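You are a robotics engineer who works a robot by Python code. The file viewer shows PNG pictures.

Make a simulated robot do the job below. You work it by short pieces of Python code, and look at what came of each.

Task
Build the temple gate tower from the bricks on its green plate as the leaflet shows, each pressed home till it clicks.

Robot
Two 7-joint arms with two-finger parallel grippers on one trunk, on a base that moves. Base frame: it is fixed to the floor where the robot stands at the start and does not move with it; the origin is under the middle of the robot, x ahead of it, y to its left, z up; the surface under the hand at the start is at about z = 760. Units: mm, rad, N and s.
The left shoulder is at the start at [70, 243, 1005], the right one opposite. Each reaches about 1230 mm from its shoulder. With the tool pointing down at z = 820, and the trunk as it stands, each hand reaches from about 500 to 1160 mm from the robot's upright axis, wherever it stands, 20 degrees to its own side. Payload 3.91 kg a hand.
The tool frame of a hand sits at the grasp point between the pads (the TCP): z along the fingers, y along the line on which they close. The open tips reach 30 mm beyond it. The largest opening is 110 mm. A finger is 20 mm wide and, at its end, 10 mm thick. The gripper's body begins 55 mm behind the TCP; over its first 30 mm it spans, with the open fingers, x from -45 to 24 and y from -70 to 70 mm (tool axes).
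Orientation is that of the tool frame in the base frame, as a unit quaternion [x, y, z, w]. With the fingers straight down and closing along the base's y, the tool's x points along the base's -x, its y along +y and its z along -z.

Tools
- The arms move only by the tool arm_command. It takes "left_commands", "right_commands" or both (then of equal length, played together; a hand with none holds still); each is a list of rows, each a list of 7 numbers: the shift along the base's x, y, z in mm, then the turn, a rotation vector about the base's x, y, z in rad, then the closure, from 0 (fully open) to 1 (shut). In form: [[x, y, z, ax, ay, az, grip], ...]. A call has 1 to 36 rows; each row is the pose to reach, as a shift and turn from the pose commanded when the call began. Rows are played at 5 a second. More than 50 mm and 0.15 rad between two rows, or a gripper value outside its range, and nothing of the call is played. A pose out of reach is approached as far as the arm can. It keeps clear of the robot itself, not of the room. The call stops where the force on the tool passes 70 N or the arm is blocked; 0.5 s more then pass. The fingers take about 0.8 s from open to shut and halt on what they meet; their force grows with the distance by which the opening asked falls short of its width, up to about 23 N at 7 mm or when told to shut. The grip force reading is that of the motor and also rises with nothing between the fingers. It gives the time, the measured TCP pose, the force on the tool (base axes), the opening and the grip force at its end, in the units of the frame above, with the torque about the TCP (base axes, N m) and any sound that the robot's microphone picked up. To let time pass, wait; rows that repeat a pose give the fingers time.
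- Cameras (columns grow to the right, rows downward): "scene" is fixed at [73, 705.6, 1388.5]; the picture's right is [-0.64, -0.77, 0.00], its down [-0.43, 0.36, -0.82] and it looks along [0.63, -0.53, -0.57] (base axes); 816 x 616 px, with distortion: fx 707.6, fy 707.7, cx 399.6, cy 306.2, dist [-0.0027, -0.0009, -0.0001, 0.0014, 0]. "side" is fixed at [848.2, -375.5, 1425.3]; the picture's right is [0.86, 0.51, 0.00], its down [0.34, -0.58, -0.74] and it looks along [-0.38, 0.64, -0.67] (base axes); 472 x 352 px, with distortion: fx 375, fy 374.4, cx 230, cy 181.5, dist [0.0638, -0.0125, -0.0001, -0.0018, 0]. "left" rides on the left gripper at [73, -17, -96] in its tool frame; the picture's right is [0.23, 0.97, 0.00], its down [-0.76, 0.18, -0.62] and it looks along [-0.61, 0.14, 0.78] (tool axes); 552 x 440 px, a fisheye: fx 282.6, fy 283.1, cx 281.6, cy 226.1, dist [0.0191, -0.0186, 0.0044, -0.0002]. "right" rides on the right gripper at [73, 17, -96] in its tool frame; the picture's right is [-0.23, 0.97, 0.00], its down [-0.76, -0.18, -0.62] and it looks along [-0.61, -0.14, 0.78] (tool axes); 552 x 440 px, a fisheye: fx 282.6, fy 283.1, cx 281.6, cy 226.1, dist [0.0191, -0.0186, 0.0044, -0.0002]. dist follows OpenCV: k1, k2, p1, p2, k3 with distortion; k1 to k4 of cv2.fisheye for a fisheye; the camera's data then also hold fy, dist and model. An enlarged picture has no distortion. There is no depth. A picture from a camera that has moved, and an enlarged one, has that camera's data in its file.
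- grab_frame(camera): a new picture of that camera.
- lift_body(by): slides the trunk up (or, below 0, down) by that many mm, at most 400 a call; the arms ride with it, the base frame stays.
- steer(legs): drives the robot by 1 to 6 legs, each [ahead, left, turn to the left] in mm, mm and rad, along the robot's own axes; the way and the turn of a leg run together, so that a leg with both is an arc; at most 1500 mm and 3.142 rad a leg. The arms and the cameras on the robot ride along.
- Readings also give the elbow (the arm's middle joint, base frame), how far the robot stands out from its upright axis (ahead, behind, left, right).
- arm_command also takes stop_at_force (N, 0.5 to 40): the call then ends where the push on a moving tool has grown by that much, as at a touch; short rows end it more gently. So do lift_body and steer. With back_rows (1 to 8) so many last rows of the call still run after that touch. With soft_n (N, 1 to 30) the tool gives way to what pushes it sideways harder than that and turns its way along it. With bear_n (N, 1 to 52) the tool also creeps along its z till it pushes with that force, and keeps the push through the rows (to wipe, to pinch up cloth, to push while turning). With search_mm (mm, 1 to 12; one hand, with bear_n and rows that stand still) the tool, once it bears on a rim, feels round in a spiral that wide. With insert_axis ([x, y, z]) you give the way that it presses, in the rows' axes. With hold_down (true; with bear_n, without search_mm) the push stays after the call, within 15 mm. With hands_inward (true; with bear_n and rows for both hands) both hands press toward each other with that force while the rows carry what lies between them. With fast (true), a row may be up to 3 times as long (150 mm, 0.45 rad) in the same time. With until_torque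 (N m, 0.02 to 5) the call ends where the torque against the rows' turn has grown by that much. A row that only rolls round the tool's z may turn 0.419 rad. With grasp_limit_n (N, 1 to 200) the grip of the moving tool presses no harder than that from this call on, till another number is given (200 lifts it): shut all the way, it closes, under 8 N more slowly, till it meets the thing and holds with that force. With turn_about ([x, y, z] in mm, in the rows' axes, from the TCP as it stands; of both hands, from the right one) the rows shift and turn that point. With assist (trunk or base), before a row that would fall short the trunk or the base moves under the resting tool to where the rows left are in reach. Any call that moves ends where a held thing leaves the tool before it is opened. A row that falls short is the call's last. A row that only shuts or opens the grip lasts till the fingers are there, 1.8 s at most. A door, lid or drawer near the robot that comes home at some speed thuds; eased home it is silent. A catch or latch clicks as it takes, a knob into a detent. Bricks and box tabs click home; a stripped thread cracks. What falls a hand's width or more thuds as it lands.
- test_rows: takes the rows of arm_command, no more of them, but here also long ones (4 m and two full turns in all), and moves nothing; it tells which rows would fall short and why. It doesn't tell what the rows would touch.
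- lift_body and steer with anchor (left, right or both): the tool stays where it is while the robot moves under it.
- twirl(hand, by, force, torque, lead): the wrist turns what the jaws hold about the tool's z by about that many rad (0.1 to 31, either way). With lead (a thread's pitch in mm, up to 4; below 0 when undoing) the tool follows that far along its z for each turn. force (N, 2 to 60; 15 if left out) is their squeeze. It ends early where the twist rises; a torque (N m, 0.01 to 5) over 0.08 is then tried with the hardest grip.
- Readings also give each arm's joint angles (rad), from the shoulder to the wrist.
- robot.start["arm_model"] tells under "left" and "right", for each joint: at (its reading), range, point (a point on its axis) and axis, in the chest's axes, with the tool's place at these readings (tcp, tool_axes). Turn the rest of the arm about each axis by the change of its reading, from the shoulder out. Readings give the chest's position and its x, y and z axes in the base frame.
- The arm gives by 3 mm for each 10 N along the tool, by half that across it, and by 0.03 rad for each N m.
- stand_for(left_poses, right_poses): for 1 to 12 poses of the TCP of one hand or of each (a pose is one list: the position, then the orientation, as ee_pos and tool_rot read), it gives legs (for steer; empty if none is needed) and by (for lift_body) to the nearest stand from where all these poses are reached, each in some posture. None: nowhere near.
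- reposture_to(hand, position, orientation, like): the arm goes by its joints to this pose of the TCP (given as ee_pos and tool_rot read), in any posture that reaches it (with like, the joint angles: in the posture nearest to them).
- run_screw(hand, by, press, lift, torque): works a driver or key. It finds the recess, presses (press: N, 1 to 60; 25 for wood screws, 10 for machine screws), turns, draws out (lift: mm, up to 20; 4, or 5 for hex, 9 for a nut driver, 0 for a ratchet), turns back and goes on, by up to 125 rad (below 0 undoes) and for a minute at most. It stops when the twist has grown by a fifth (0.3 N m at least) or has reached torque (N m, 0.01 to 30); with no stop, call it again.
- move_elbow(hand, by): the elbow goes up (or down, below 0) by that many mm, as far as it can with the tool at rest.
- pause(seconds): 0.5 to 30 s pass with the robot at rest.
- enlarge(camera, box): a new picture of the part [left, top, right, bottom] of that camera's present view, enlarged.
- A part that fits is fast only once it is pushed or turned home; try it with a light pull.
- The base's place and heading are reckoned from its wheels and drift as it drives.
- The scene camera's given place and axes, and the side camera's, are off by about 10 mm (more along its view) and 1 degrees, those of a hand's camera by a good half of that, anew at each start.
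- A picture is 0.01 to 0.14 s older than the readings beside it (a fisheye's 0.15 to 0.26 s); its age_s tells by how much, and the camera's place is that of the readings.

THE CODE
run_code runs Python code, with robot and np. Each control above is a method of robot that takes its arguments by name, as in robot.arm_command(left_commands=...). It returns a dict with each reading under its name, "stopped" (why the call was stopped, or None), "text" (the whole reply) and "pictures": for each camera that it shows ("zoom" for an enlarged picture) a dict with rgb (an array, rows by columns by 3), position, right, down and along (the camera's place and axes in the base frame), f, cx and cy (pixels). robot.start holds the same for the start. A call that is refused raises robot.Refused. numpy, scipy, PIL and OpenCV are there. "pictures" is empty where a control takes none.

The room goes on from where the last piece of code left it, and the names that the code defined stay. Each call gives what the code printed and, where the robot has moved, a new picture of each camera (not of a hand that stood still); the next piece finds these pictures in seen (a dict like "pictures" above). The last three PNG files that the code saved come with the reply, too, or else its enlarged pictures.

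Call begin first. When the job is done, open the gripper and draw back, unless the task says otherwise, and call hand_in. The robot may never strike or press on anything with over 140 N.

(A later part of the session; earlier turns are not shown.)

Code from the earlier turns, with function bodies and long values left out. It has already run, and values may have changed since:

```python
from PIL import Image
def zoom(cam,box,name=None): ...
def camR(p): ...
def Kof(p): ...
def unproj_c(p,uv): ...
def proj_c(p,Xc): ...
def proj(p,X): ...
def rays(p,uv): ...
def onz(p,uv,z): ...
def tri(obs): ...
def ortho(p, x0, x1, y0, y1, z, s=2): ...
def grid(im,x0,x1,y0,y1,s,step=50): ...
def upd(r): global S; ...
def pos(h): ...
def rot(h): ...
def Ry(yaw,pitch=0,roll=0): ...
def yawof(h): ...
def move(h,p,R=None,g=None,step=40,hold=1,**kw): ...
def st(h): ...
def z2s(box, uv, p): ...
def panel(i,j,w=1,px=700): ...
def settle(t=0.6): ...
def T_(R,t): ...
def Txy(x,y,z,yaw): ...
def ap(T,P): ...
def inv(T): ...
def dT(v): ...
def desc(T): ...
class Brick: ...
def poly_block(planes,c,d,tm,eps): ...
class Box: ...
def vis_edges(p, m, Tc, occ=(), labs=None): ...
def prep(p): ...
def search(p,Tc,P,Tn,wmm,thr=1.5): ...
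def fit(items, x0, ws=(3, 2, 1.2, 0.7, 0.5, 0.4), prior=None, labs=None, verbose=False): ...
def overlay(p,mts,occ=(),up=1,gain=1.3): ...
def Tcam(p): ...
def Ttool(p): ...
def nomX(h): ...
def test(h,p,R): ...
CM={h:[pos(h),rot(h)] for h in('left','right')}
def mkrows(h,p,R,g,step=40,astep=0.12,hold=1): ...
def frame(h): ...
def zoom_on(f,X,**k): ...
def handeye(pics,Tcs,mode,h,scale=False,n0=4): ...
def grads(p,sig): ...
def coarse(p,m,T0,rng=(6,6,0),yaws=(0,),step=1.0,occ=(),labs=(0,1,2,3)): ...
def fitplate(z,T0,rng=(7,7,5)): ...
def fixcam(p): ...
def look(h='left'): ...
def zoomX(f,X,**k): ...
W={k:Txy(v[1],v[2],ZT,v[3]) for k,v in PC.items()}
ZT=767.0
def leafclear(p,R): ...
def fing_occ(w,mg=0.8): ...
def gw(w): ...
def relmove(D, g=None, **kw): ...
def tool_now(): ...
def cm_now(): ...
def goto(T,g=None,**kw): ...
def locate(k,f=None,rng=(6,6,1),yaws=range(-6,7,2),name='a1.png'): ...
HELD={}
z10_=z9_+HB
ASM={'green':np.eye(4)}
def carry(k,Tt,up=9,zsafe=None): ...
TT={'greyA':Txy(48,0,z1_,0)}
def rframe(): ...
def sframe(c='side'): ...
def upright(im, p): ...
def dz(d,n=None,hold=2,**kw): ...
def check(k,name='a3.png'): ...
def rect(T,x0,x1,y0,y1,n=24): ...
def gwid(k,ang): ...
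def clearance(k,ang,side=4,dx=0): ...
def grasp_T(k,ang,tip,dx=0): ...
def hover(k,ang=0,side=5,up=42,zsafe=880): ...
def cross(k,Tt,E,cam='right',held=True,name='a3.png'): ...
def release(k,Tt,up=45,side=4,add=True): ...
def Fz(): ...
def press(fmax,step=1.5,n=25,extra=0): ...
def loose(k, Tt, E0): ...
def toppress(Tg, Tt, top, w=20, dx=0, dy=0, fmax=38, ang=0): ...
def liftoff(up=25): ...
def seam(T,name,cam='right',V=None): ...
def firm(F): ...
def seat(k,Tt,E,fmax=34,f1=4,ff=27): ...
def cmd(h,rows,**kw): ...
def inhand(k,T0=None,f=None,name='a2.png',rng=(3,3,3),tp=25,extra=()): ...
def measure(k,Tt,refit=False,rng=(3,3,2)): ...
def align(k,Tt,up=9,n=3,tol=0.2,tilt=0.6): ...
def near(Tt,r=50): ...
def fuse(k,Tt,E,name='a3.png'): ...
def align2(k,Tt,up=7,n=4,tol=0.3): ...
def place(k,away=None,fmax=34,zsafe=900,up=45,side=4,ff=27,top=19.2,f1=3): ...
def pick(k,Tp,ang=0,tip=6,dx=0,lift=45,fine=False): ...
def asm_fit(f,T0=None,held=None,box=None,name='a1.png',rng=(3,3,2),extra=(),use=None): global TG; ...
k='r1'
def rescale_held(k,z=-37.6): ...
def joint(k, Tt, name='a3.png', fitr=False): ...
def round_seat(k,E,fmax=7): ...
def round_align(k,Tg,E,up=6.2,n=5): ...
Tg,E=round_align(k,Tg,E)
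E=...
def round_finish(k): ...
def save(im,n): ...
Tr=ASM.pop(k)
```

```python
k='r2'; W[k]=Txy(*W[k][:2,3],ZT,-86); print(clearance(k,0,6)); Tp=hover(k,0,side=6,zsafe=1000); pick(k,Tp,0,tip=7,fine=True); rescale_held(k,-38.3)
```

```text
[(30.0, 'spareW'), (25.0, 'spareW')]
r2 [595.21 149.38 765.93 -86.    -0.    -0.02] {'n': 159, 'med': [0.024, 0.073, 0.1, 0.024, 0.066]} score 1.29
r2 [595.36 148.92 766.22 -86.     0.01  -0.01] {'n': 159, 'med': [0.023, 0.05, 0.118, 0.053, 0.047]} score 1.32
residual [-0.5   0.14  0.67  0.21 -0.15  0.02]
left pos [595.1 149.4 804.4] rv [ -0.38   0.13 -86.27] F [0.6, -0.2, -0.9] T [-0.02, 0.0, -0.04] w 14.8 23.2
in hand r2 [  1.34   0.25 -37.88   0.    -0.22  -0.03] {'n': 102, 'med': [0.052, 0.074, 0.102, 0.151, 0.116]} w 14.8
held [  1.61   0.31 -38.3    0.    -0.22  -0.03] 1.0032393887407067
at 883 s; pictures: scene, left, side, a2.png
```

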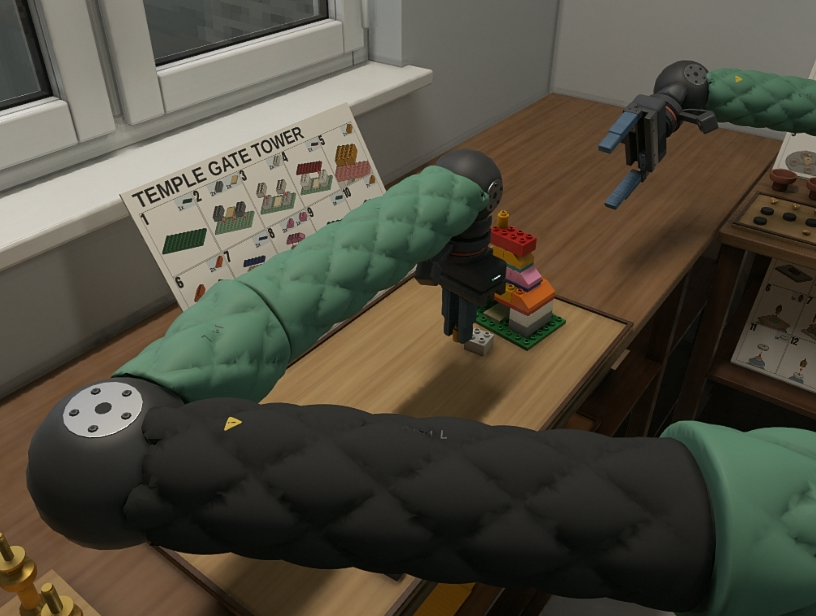

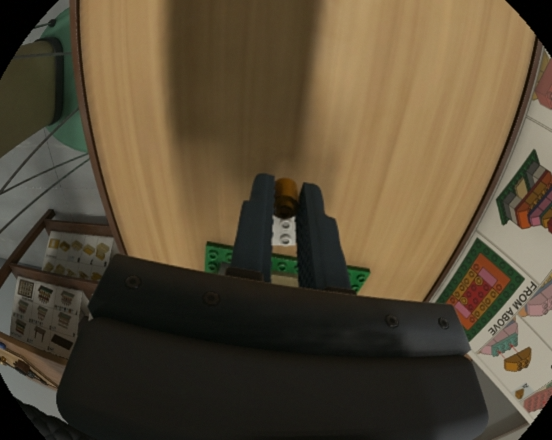

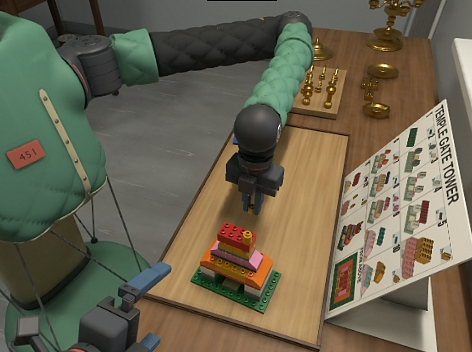

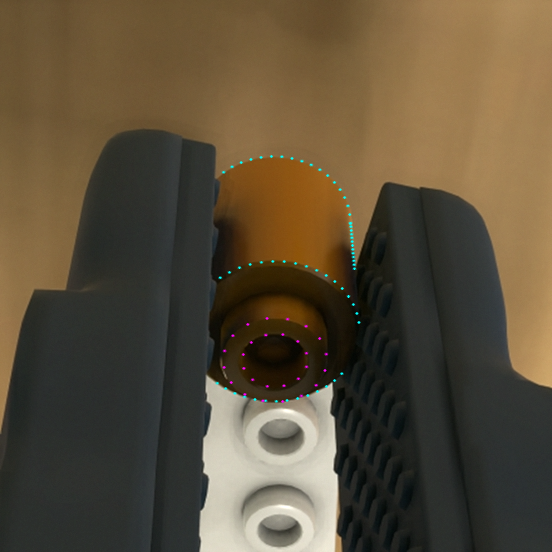

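```python
TT['r2']=Txy(-24,-8,z10_,-90)
carry(k,TT[k],zsafe=1000); Tg,E=joint(k,TT[k]); Tg,E=round_align(k,Tg,E,n=6); c=False
if np.hypot(*E[:2,3])<0.55: c,E=round_seat(k,E)
```

```text
joint [-1.72 -1.39 16.72 -0.43 -0.08  0.16] left alone [-1.03 -1.23 15.77 -0.43 -0.17  0.08] {'n': 191, 'med': [0.048, 0.143, 0.128, 0.123, 0.135]} [0.121, 0.106, 0.131, 0.121, 0.181] [0.092, 0.081, 0.126, 0.105, 0.089]
held [  0.92   0.15 -37.35   0.    -0.13   0.05]
joint [ 0.24  1.11  5.93 -0.43 -0.5   0.61] left alone [ 0.06  0.95  5.97 -0.43 -0.07  0.17] {'n': 194, 'med': [0.038, 0.05, 0.147, 0.095, 0.101]} [0.119, 0.095, 0.124, 0.127, 0.179] [0.096, 0.075, 0.124, 0.083, 0.1]
held [  1.09   0.31 -37.39  -0.    -0.57   0.49]
joint [-0.57  0.29  6.63 -0.43 -0.47  0.64] left alone [-0.53  0.31  6.59 -0.43 -0.51  0.61] {'n': 194, 'med': [0.048, 0.052, 0.167, 0.094, 0.118]} [0.109, 0.095, 0.135, 0.126, 0.192] [0.094, 0.08, 0.121, 0.092, 0.084]
held [  1.06   0.3  -37.36  -0.    -0.52   0.52]
joint [ 0.44 -0.12  6.18 -0.43 -0.49  0.56] left alone [ 0.41 -0.11  6.2  -0.43 -0.46  0.63] {'n': 197, 'med': [0.051, 0.051, 0.184, 0.087, 0.134]} [0.118, 0.092, 0.129, 0.113, 0.19] [0.095, 0.072, 0.124, 0.092, 0.088]
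held [  1.08   0.29 -37.38  -0.    -0.54   0.46]
joint [-0.28  0.45  5.95 -0.43 -0.52  0.55] left alone [-0.28  0.44  5.94 -0.43 -0.48  0.58] {'n': 194, 'med': [0.051, 0.049, 0.185, 0.09, 0.122]} [0.109, 0.097, 0.13, 0.127, 0.182] [0.094, 0.079, 0.113, 0.091, 0.091]
held [  1.09   0.3  -37.37  -0.    -0.57   0.43]
joint [-0.04 -0.24  6.11 -0.43 -0.6   0.65] left alone [-0.05 -0.25  6.09 -0.43 -0.52  0.55] {'n': 194, 'med': [0.044, 0.039, 0.196, 0.097, 0.165]} [0.119, 0.098, 0.132, 0.121, 0.179] [0.097, 0.077, 0.107, 0.088, 0.092]
held [  1.1    0.31 -37.36  -0.    -0.66   0.54]
  z 948.1/948.9 [-0.7, 0.3, -0.5] [0.0, 0.0, 0.0]
  z 947.4/947.0 [-0.3, 1.0, 2.6] [0.0, 0.08, 0.0]
  z 946.7/946.8 [1.7, 0.2, 2.9] [0.0, -0.03, -0.02]
  z 946.0/946.8 [0.2, -0.6, 3.2] [-0.04, -0.03, 0.04]
  z 945.3/945.9 [0.4, 0.2, 2.5] [0.02, 0.01, 0.01]
  z 944.6/945.9 [-1.4, -0.5, 2.8] [0.03, 0.02, -0.01]
>> heard: click
  z 943.9/945.2 [-0.9, 2.0, 3.6] [0.03, 0.04, -0.02]
joint [ 0.07  0.15  0.35 -0.38 -0.39  0.44] left alone [ 0.16  0.21  0.28 -0.38 -0.55  0.64] {'n': 196, 'med': [0.039, 0.049, 0.154, 0.119, 0.141]} [0.116, 0.091, 0.12, 0.116, 0.184] [0.096, 0.084, 0.127, 0.089, 0.098]
held [  1.01   0.25 -37.29  -0.    -0.5    0.34]
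clicked True F 3.18
at 908 s; pictures: scene, left, side, a3.png
```

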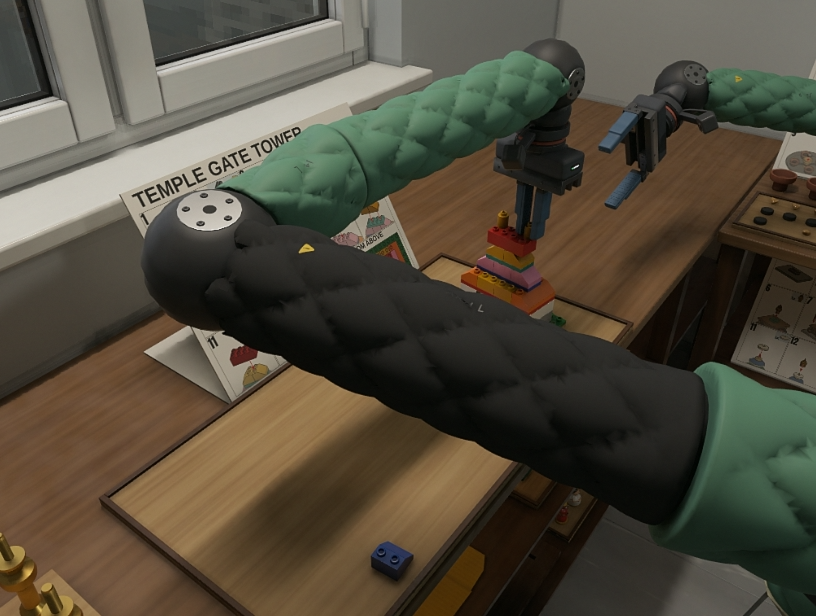

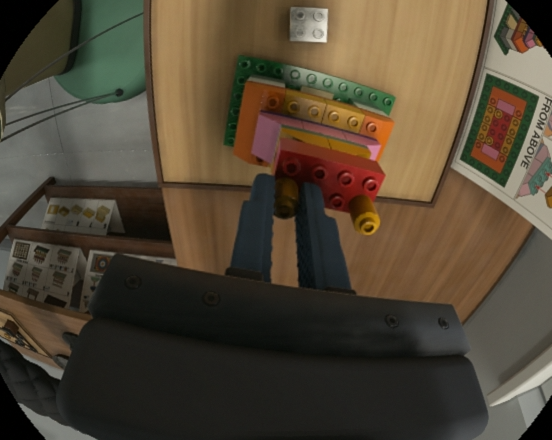

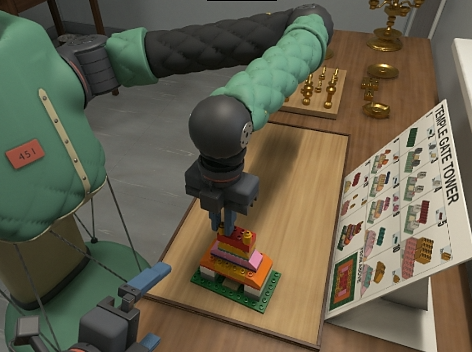

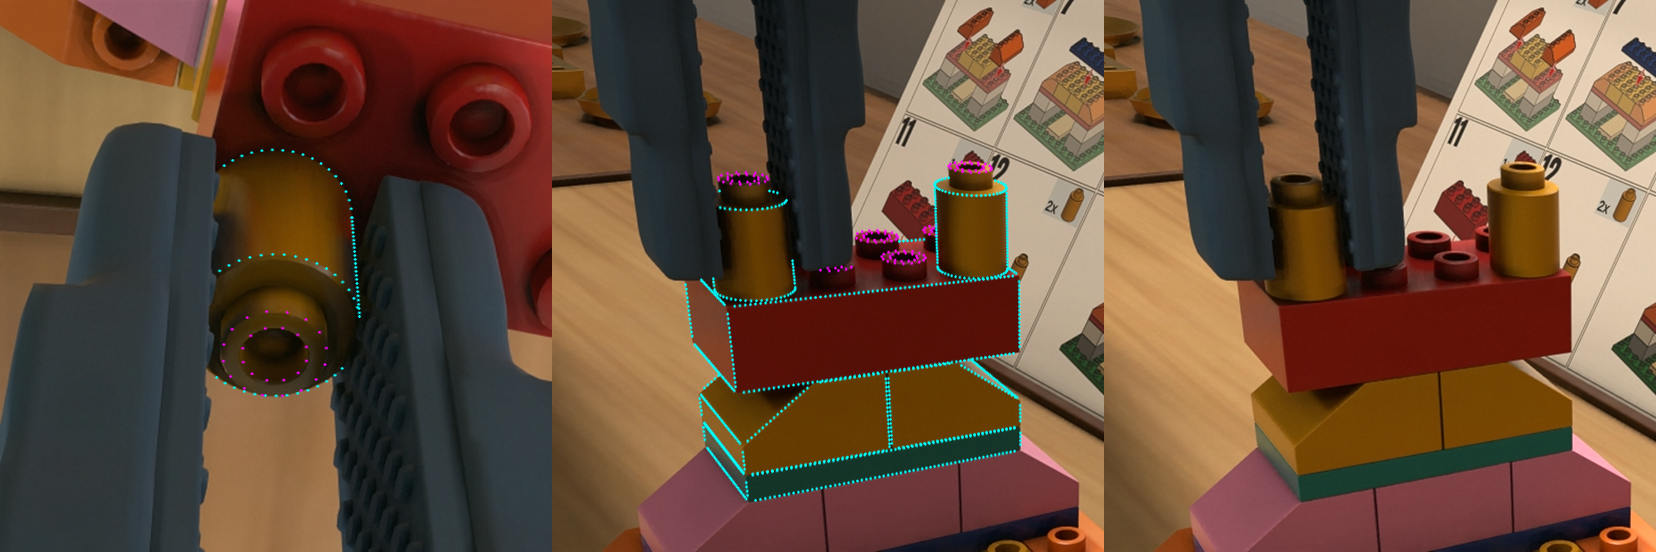

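```python
print(k)
round_finish('r2')
```

```text
r2
F 5.31
joint [ 0.05  0.07  0.09 -0.39 -0.54  0.35] left alone [ 0.03  0.07  0.06 -0.39 -0.47  0.45] {'n': 199, 'med': [0.042, 0.054, 0.159, 0.118, 0.164]} [0.106, 0.091, 0.124, 0.113, 0.187] [0.105, 0.085, 0.117, 0.101, 0.123]
held [  1.03   0.26 -37.26  -0.    -0.57   0.23]
right sees piece rel. seat [-0.25  0.05 -0.41  0.   -3.07 -0.14] 142 [0.09, 0.22, 0.259, 0.201, 0.184] [0.094, 0.084, 0.163, 0.115, 0.136]
right sees piece rel. seat [-0.01  0.01  0.01 -0.13 -0.2   0.41] 407 [0.039, 0.09, 0.128, 0.129, 0.088] [0.113, 0.051, 0.195, 0.202, 0.179]
at 915 s; pictures: scene, left, side, a3.png
```

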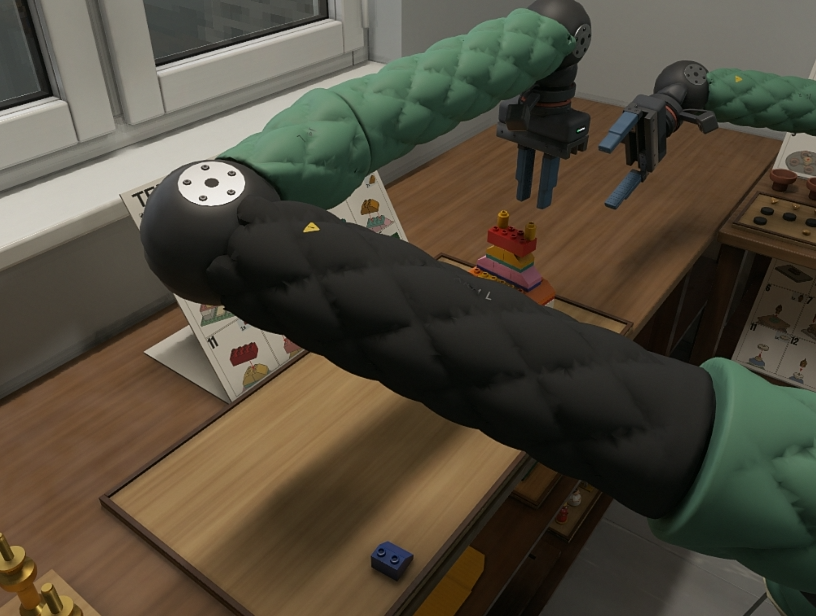

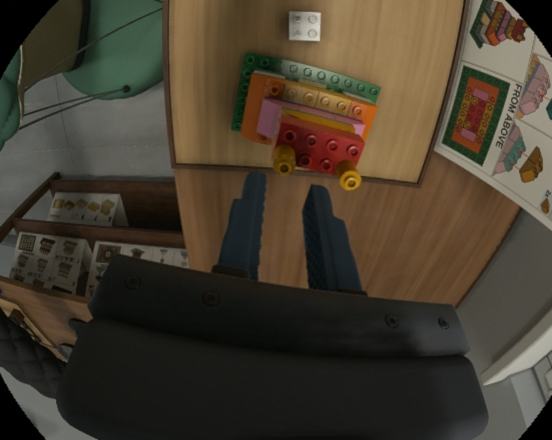

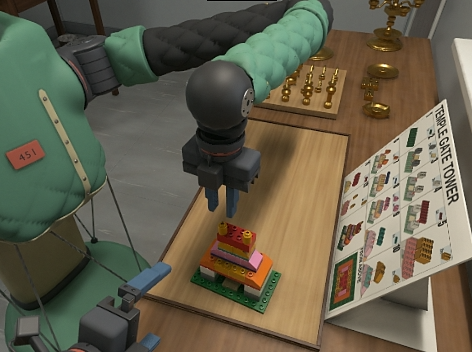

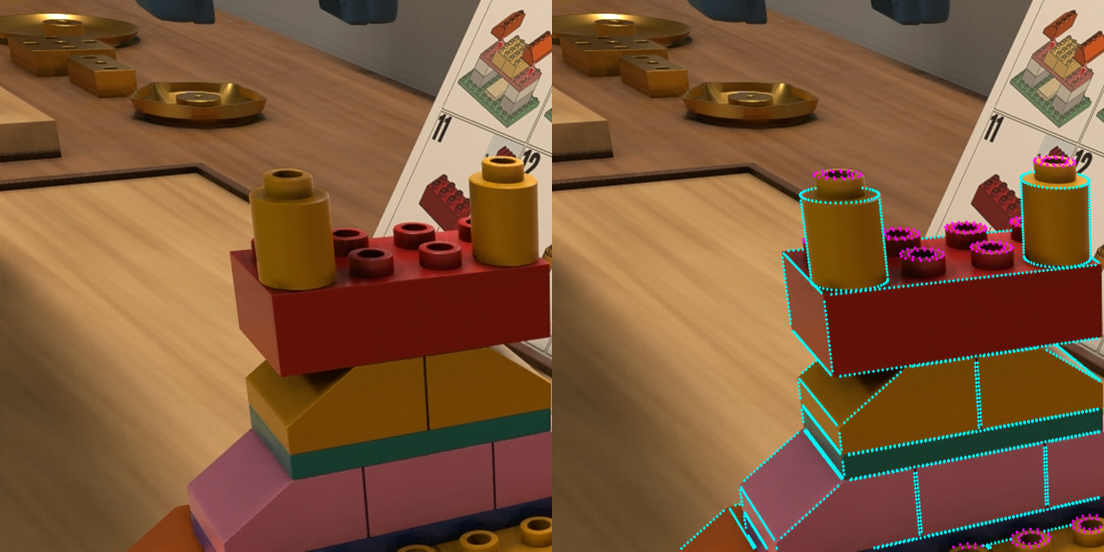

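```python
h='left'
move(h,[*CM[h][0][:2],1030],None)
move(h,(560,300,1030),Ry(-40),g=0)
settle()
print(st(h))
zoom('scene',[420,190,600,360],'a1.png')
zoom('side',[170,205,300,325],'a2.png')
zoom('side',[320,200,420,320],'a3.png')
```

```text
left pos [ 561.2  300.4 1031.3] rv [ -0.12  -0.23 -40.24] F [1.1, -0.7, -0.3] T [-0.02, -0.04, -0.01] w 110.1 0.1
None
at 920 s; pictures: scene, left, side, a1.png, a2.png, a3.png
```

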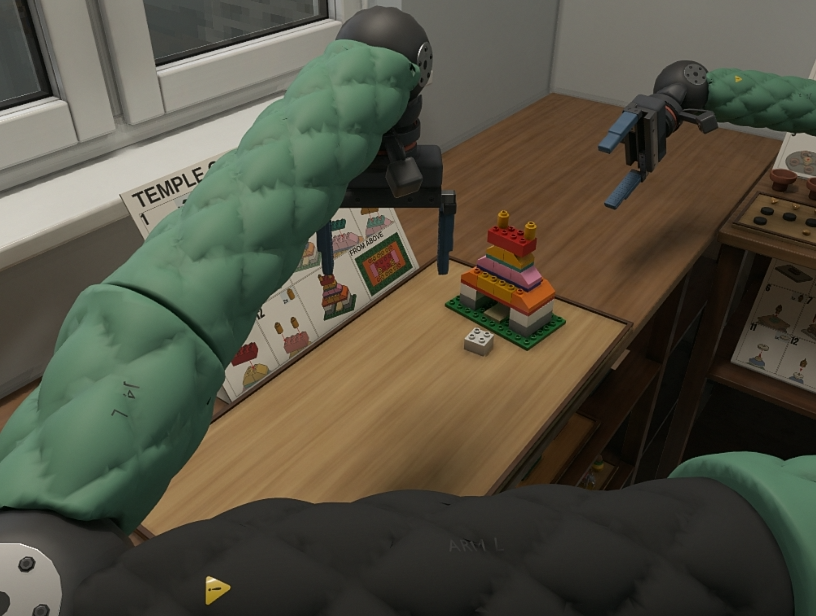

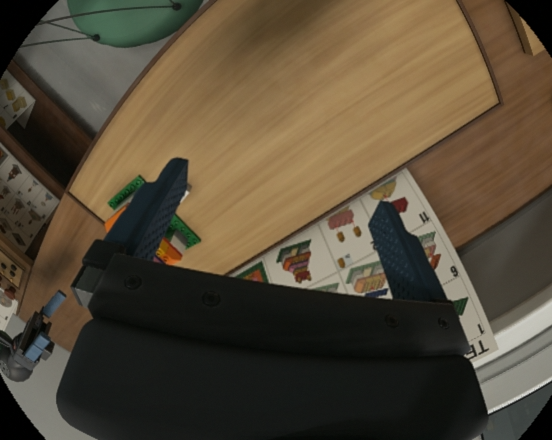

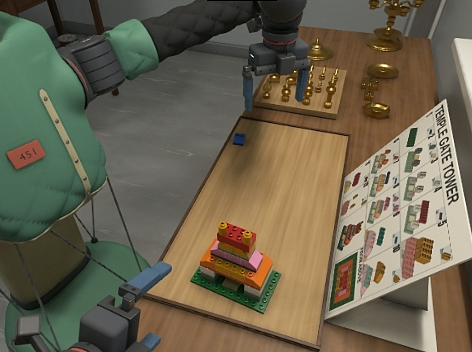

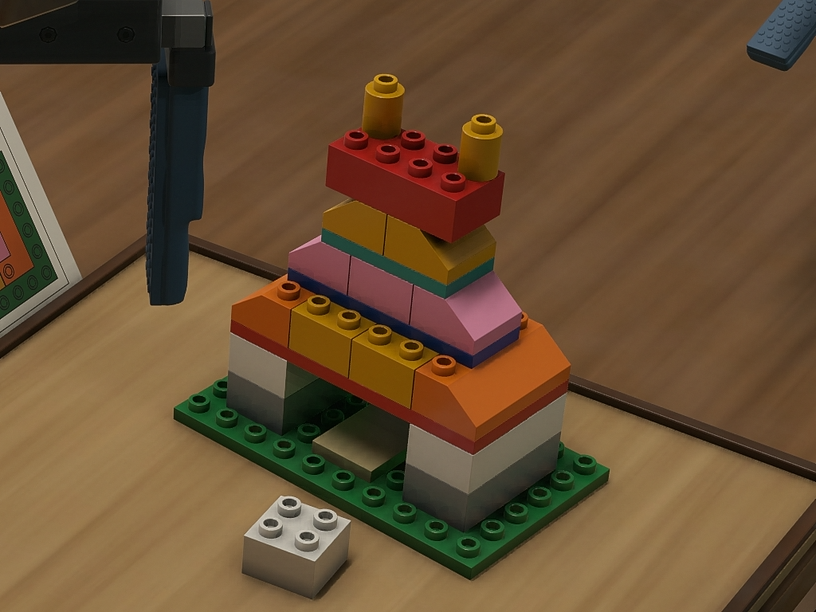

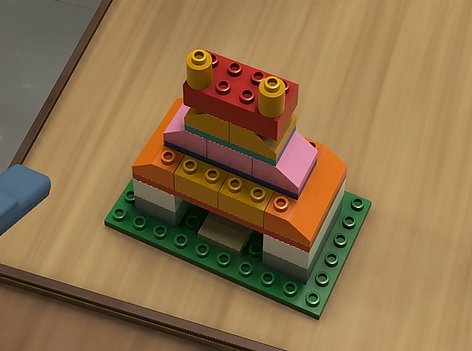

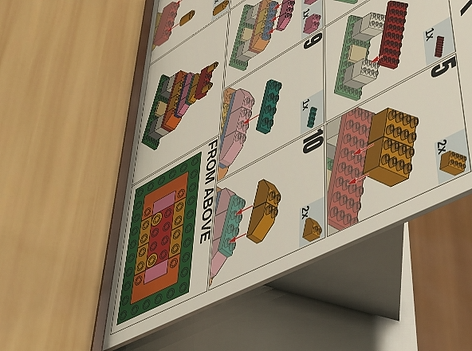

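```python
zoom('scene',[300,215,425,325],'a1.png')
zoom('side',[325,225,385,315],'a2.png')
p=robot.grab_frame(camera='right')['pictures']['right']
from PIL import Image
Image.fromarray(p['rgb']).resize((1104,880),Image.LANCZOS).save('a3.png')
st('left'); st('right')
```

```text
left pos [ 561.2  300.4 1031.3] rv [ -0.12  -0.23 -40.24] F [1.1, -0.7, -0.3] T [-0.02, -0.04, -0.01] w 110.1 0.1
right pos [ 619.  -208.7  955.1] rv [64.95  2.66  4.35] F [1.0, -0.2, -1.7] T [0.03, 0.0, 0.01] w 110.2 0.2
at 920 s; pictures: a1.png, a2.png, a3.png
```

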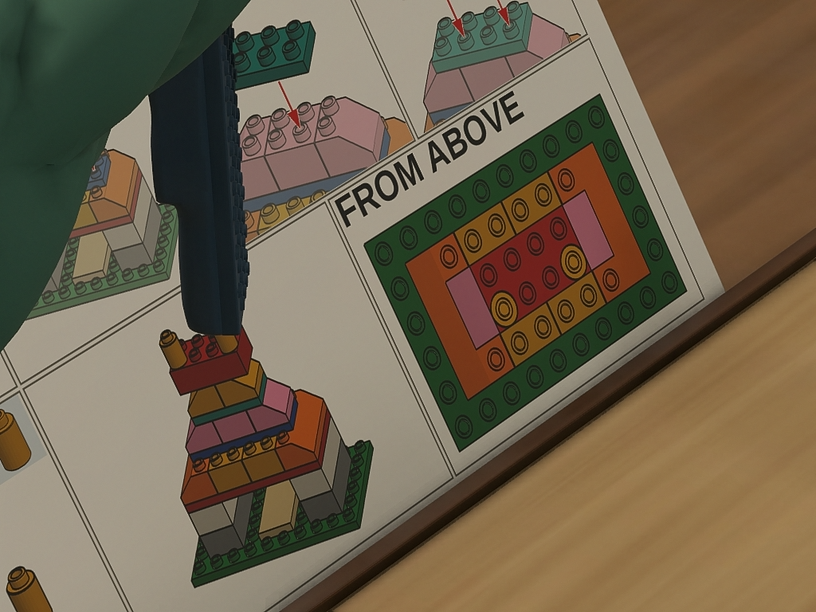

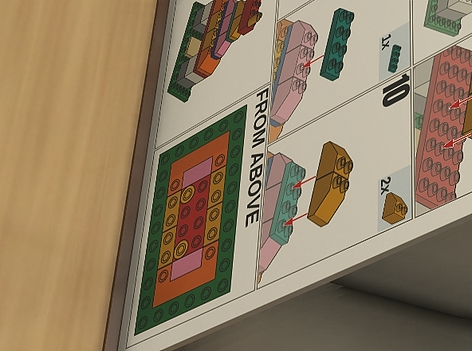

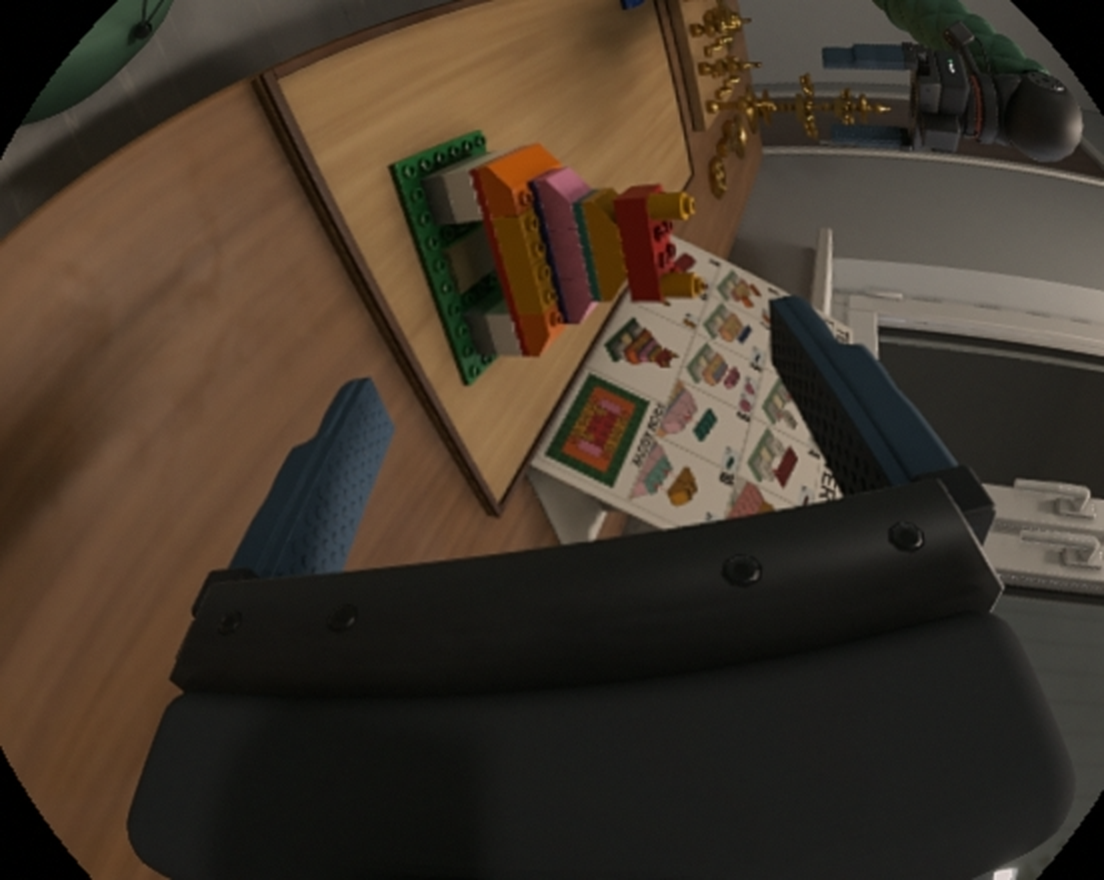

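Request:
hand_in()

```text
Handed in.
```

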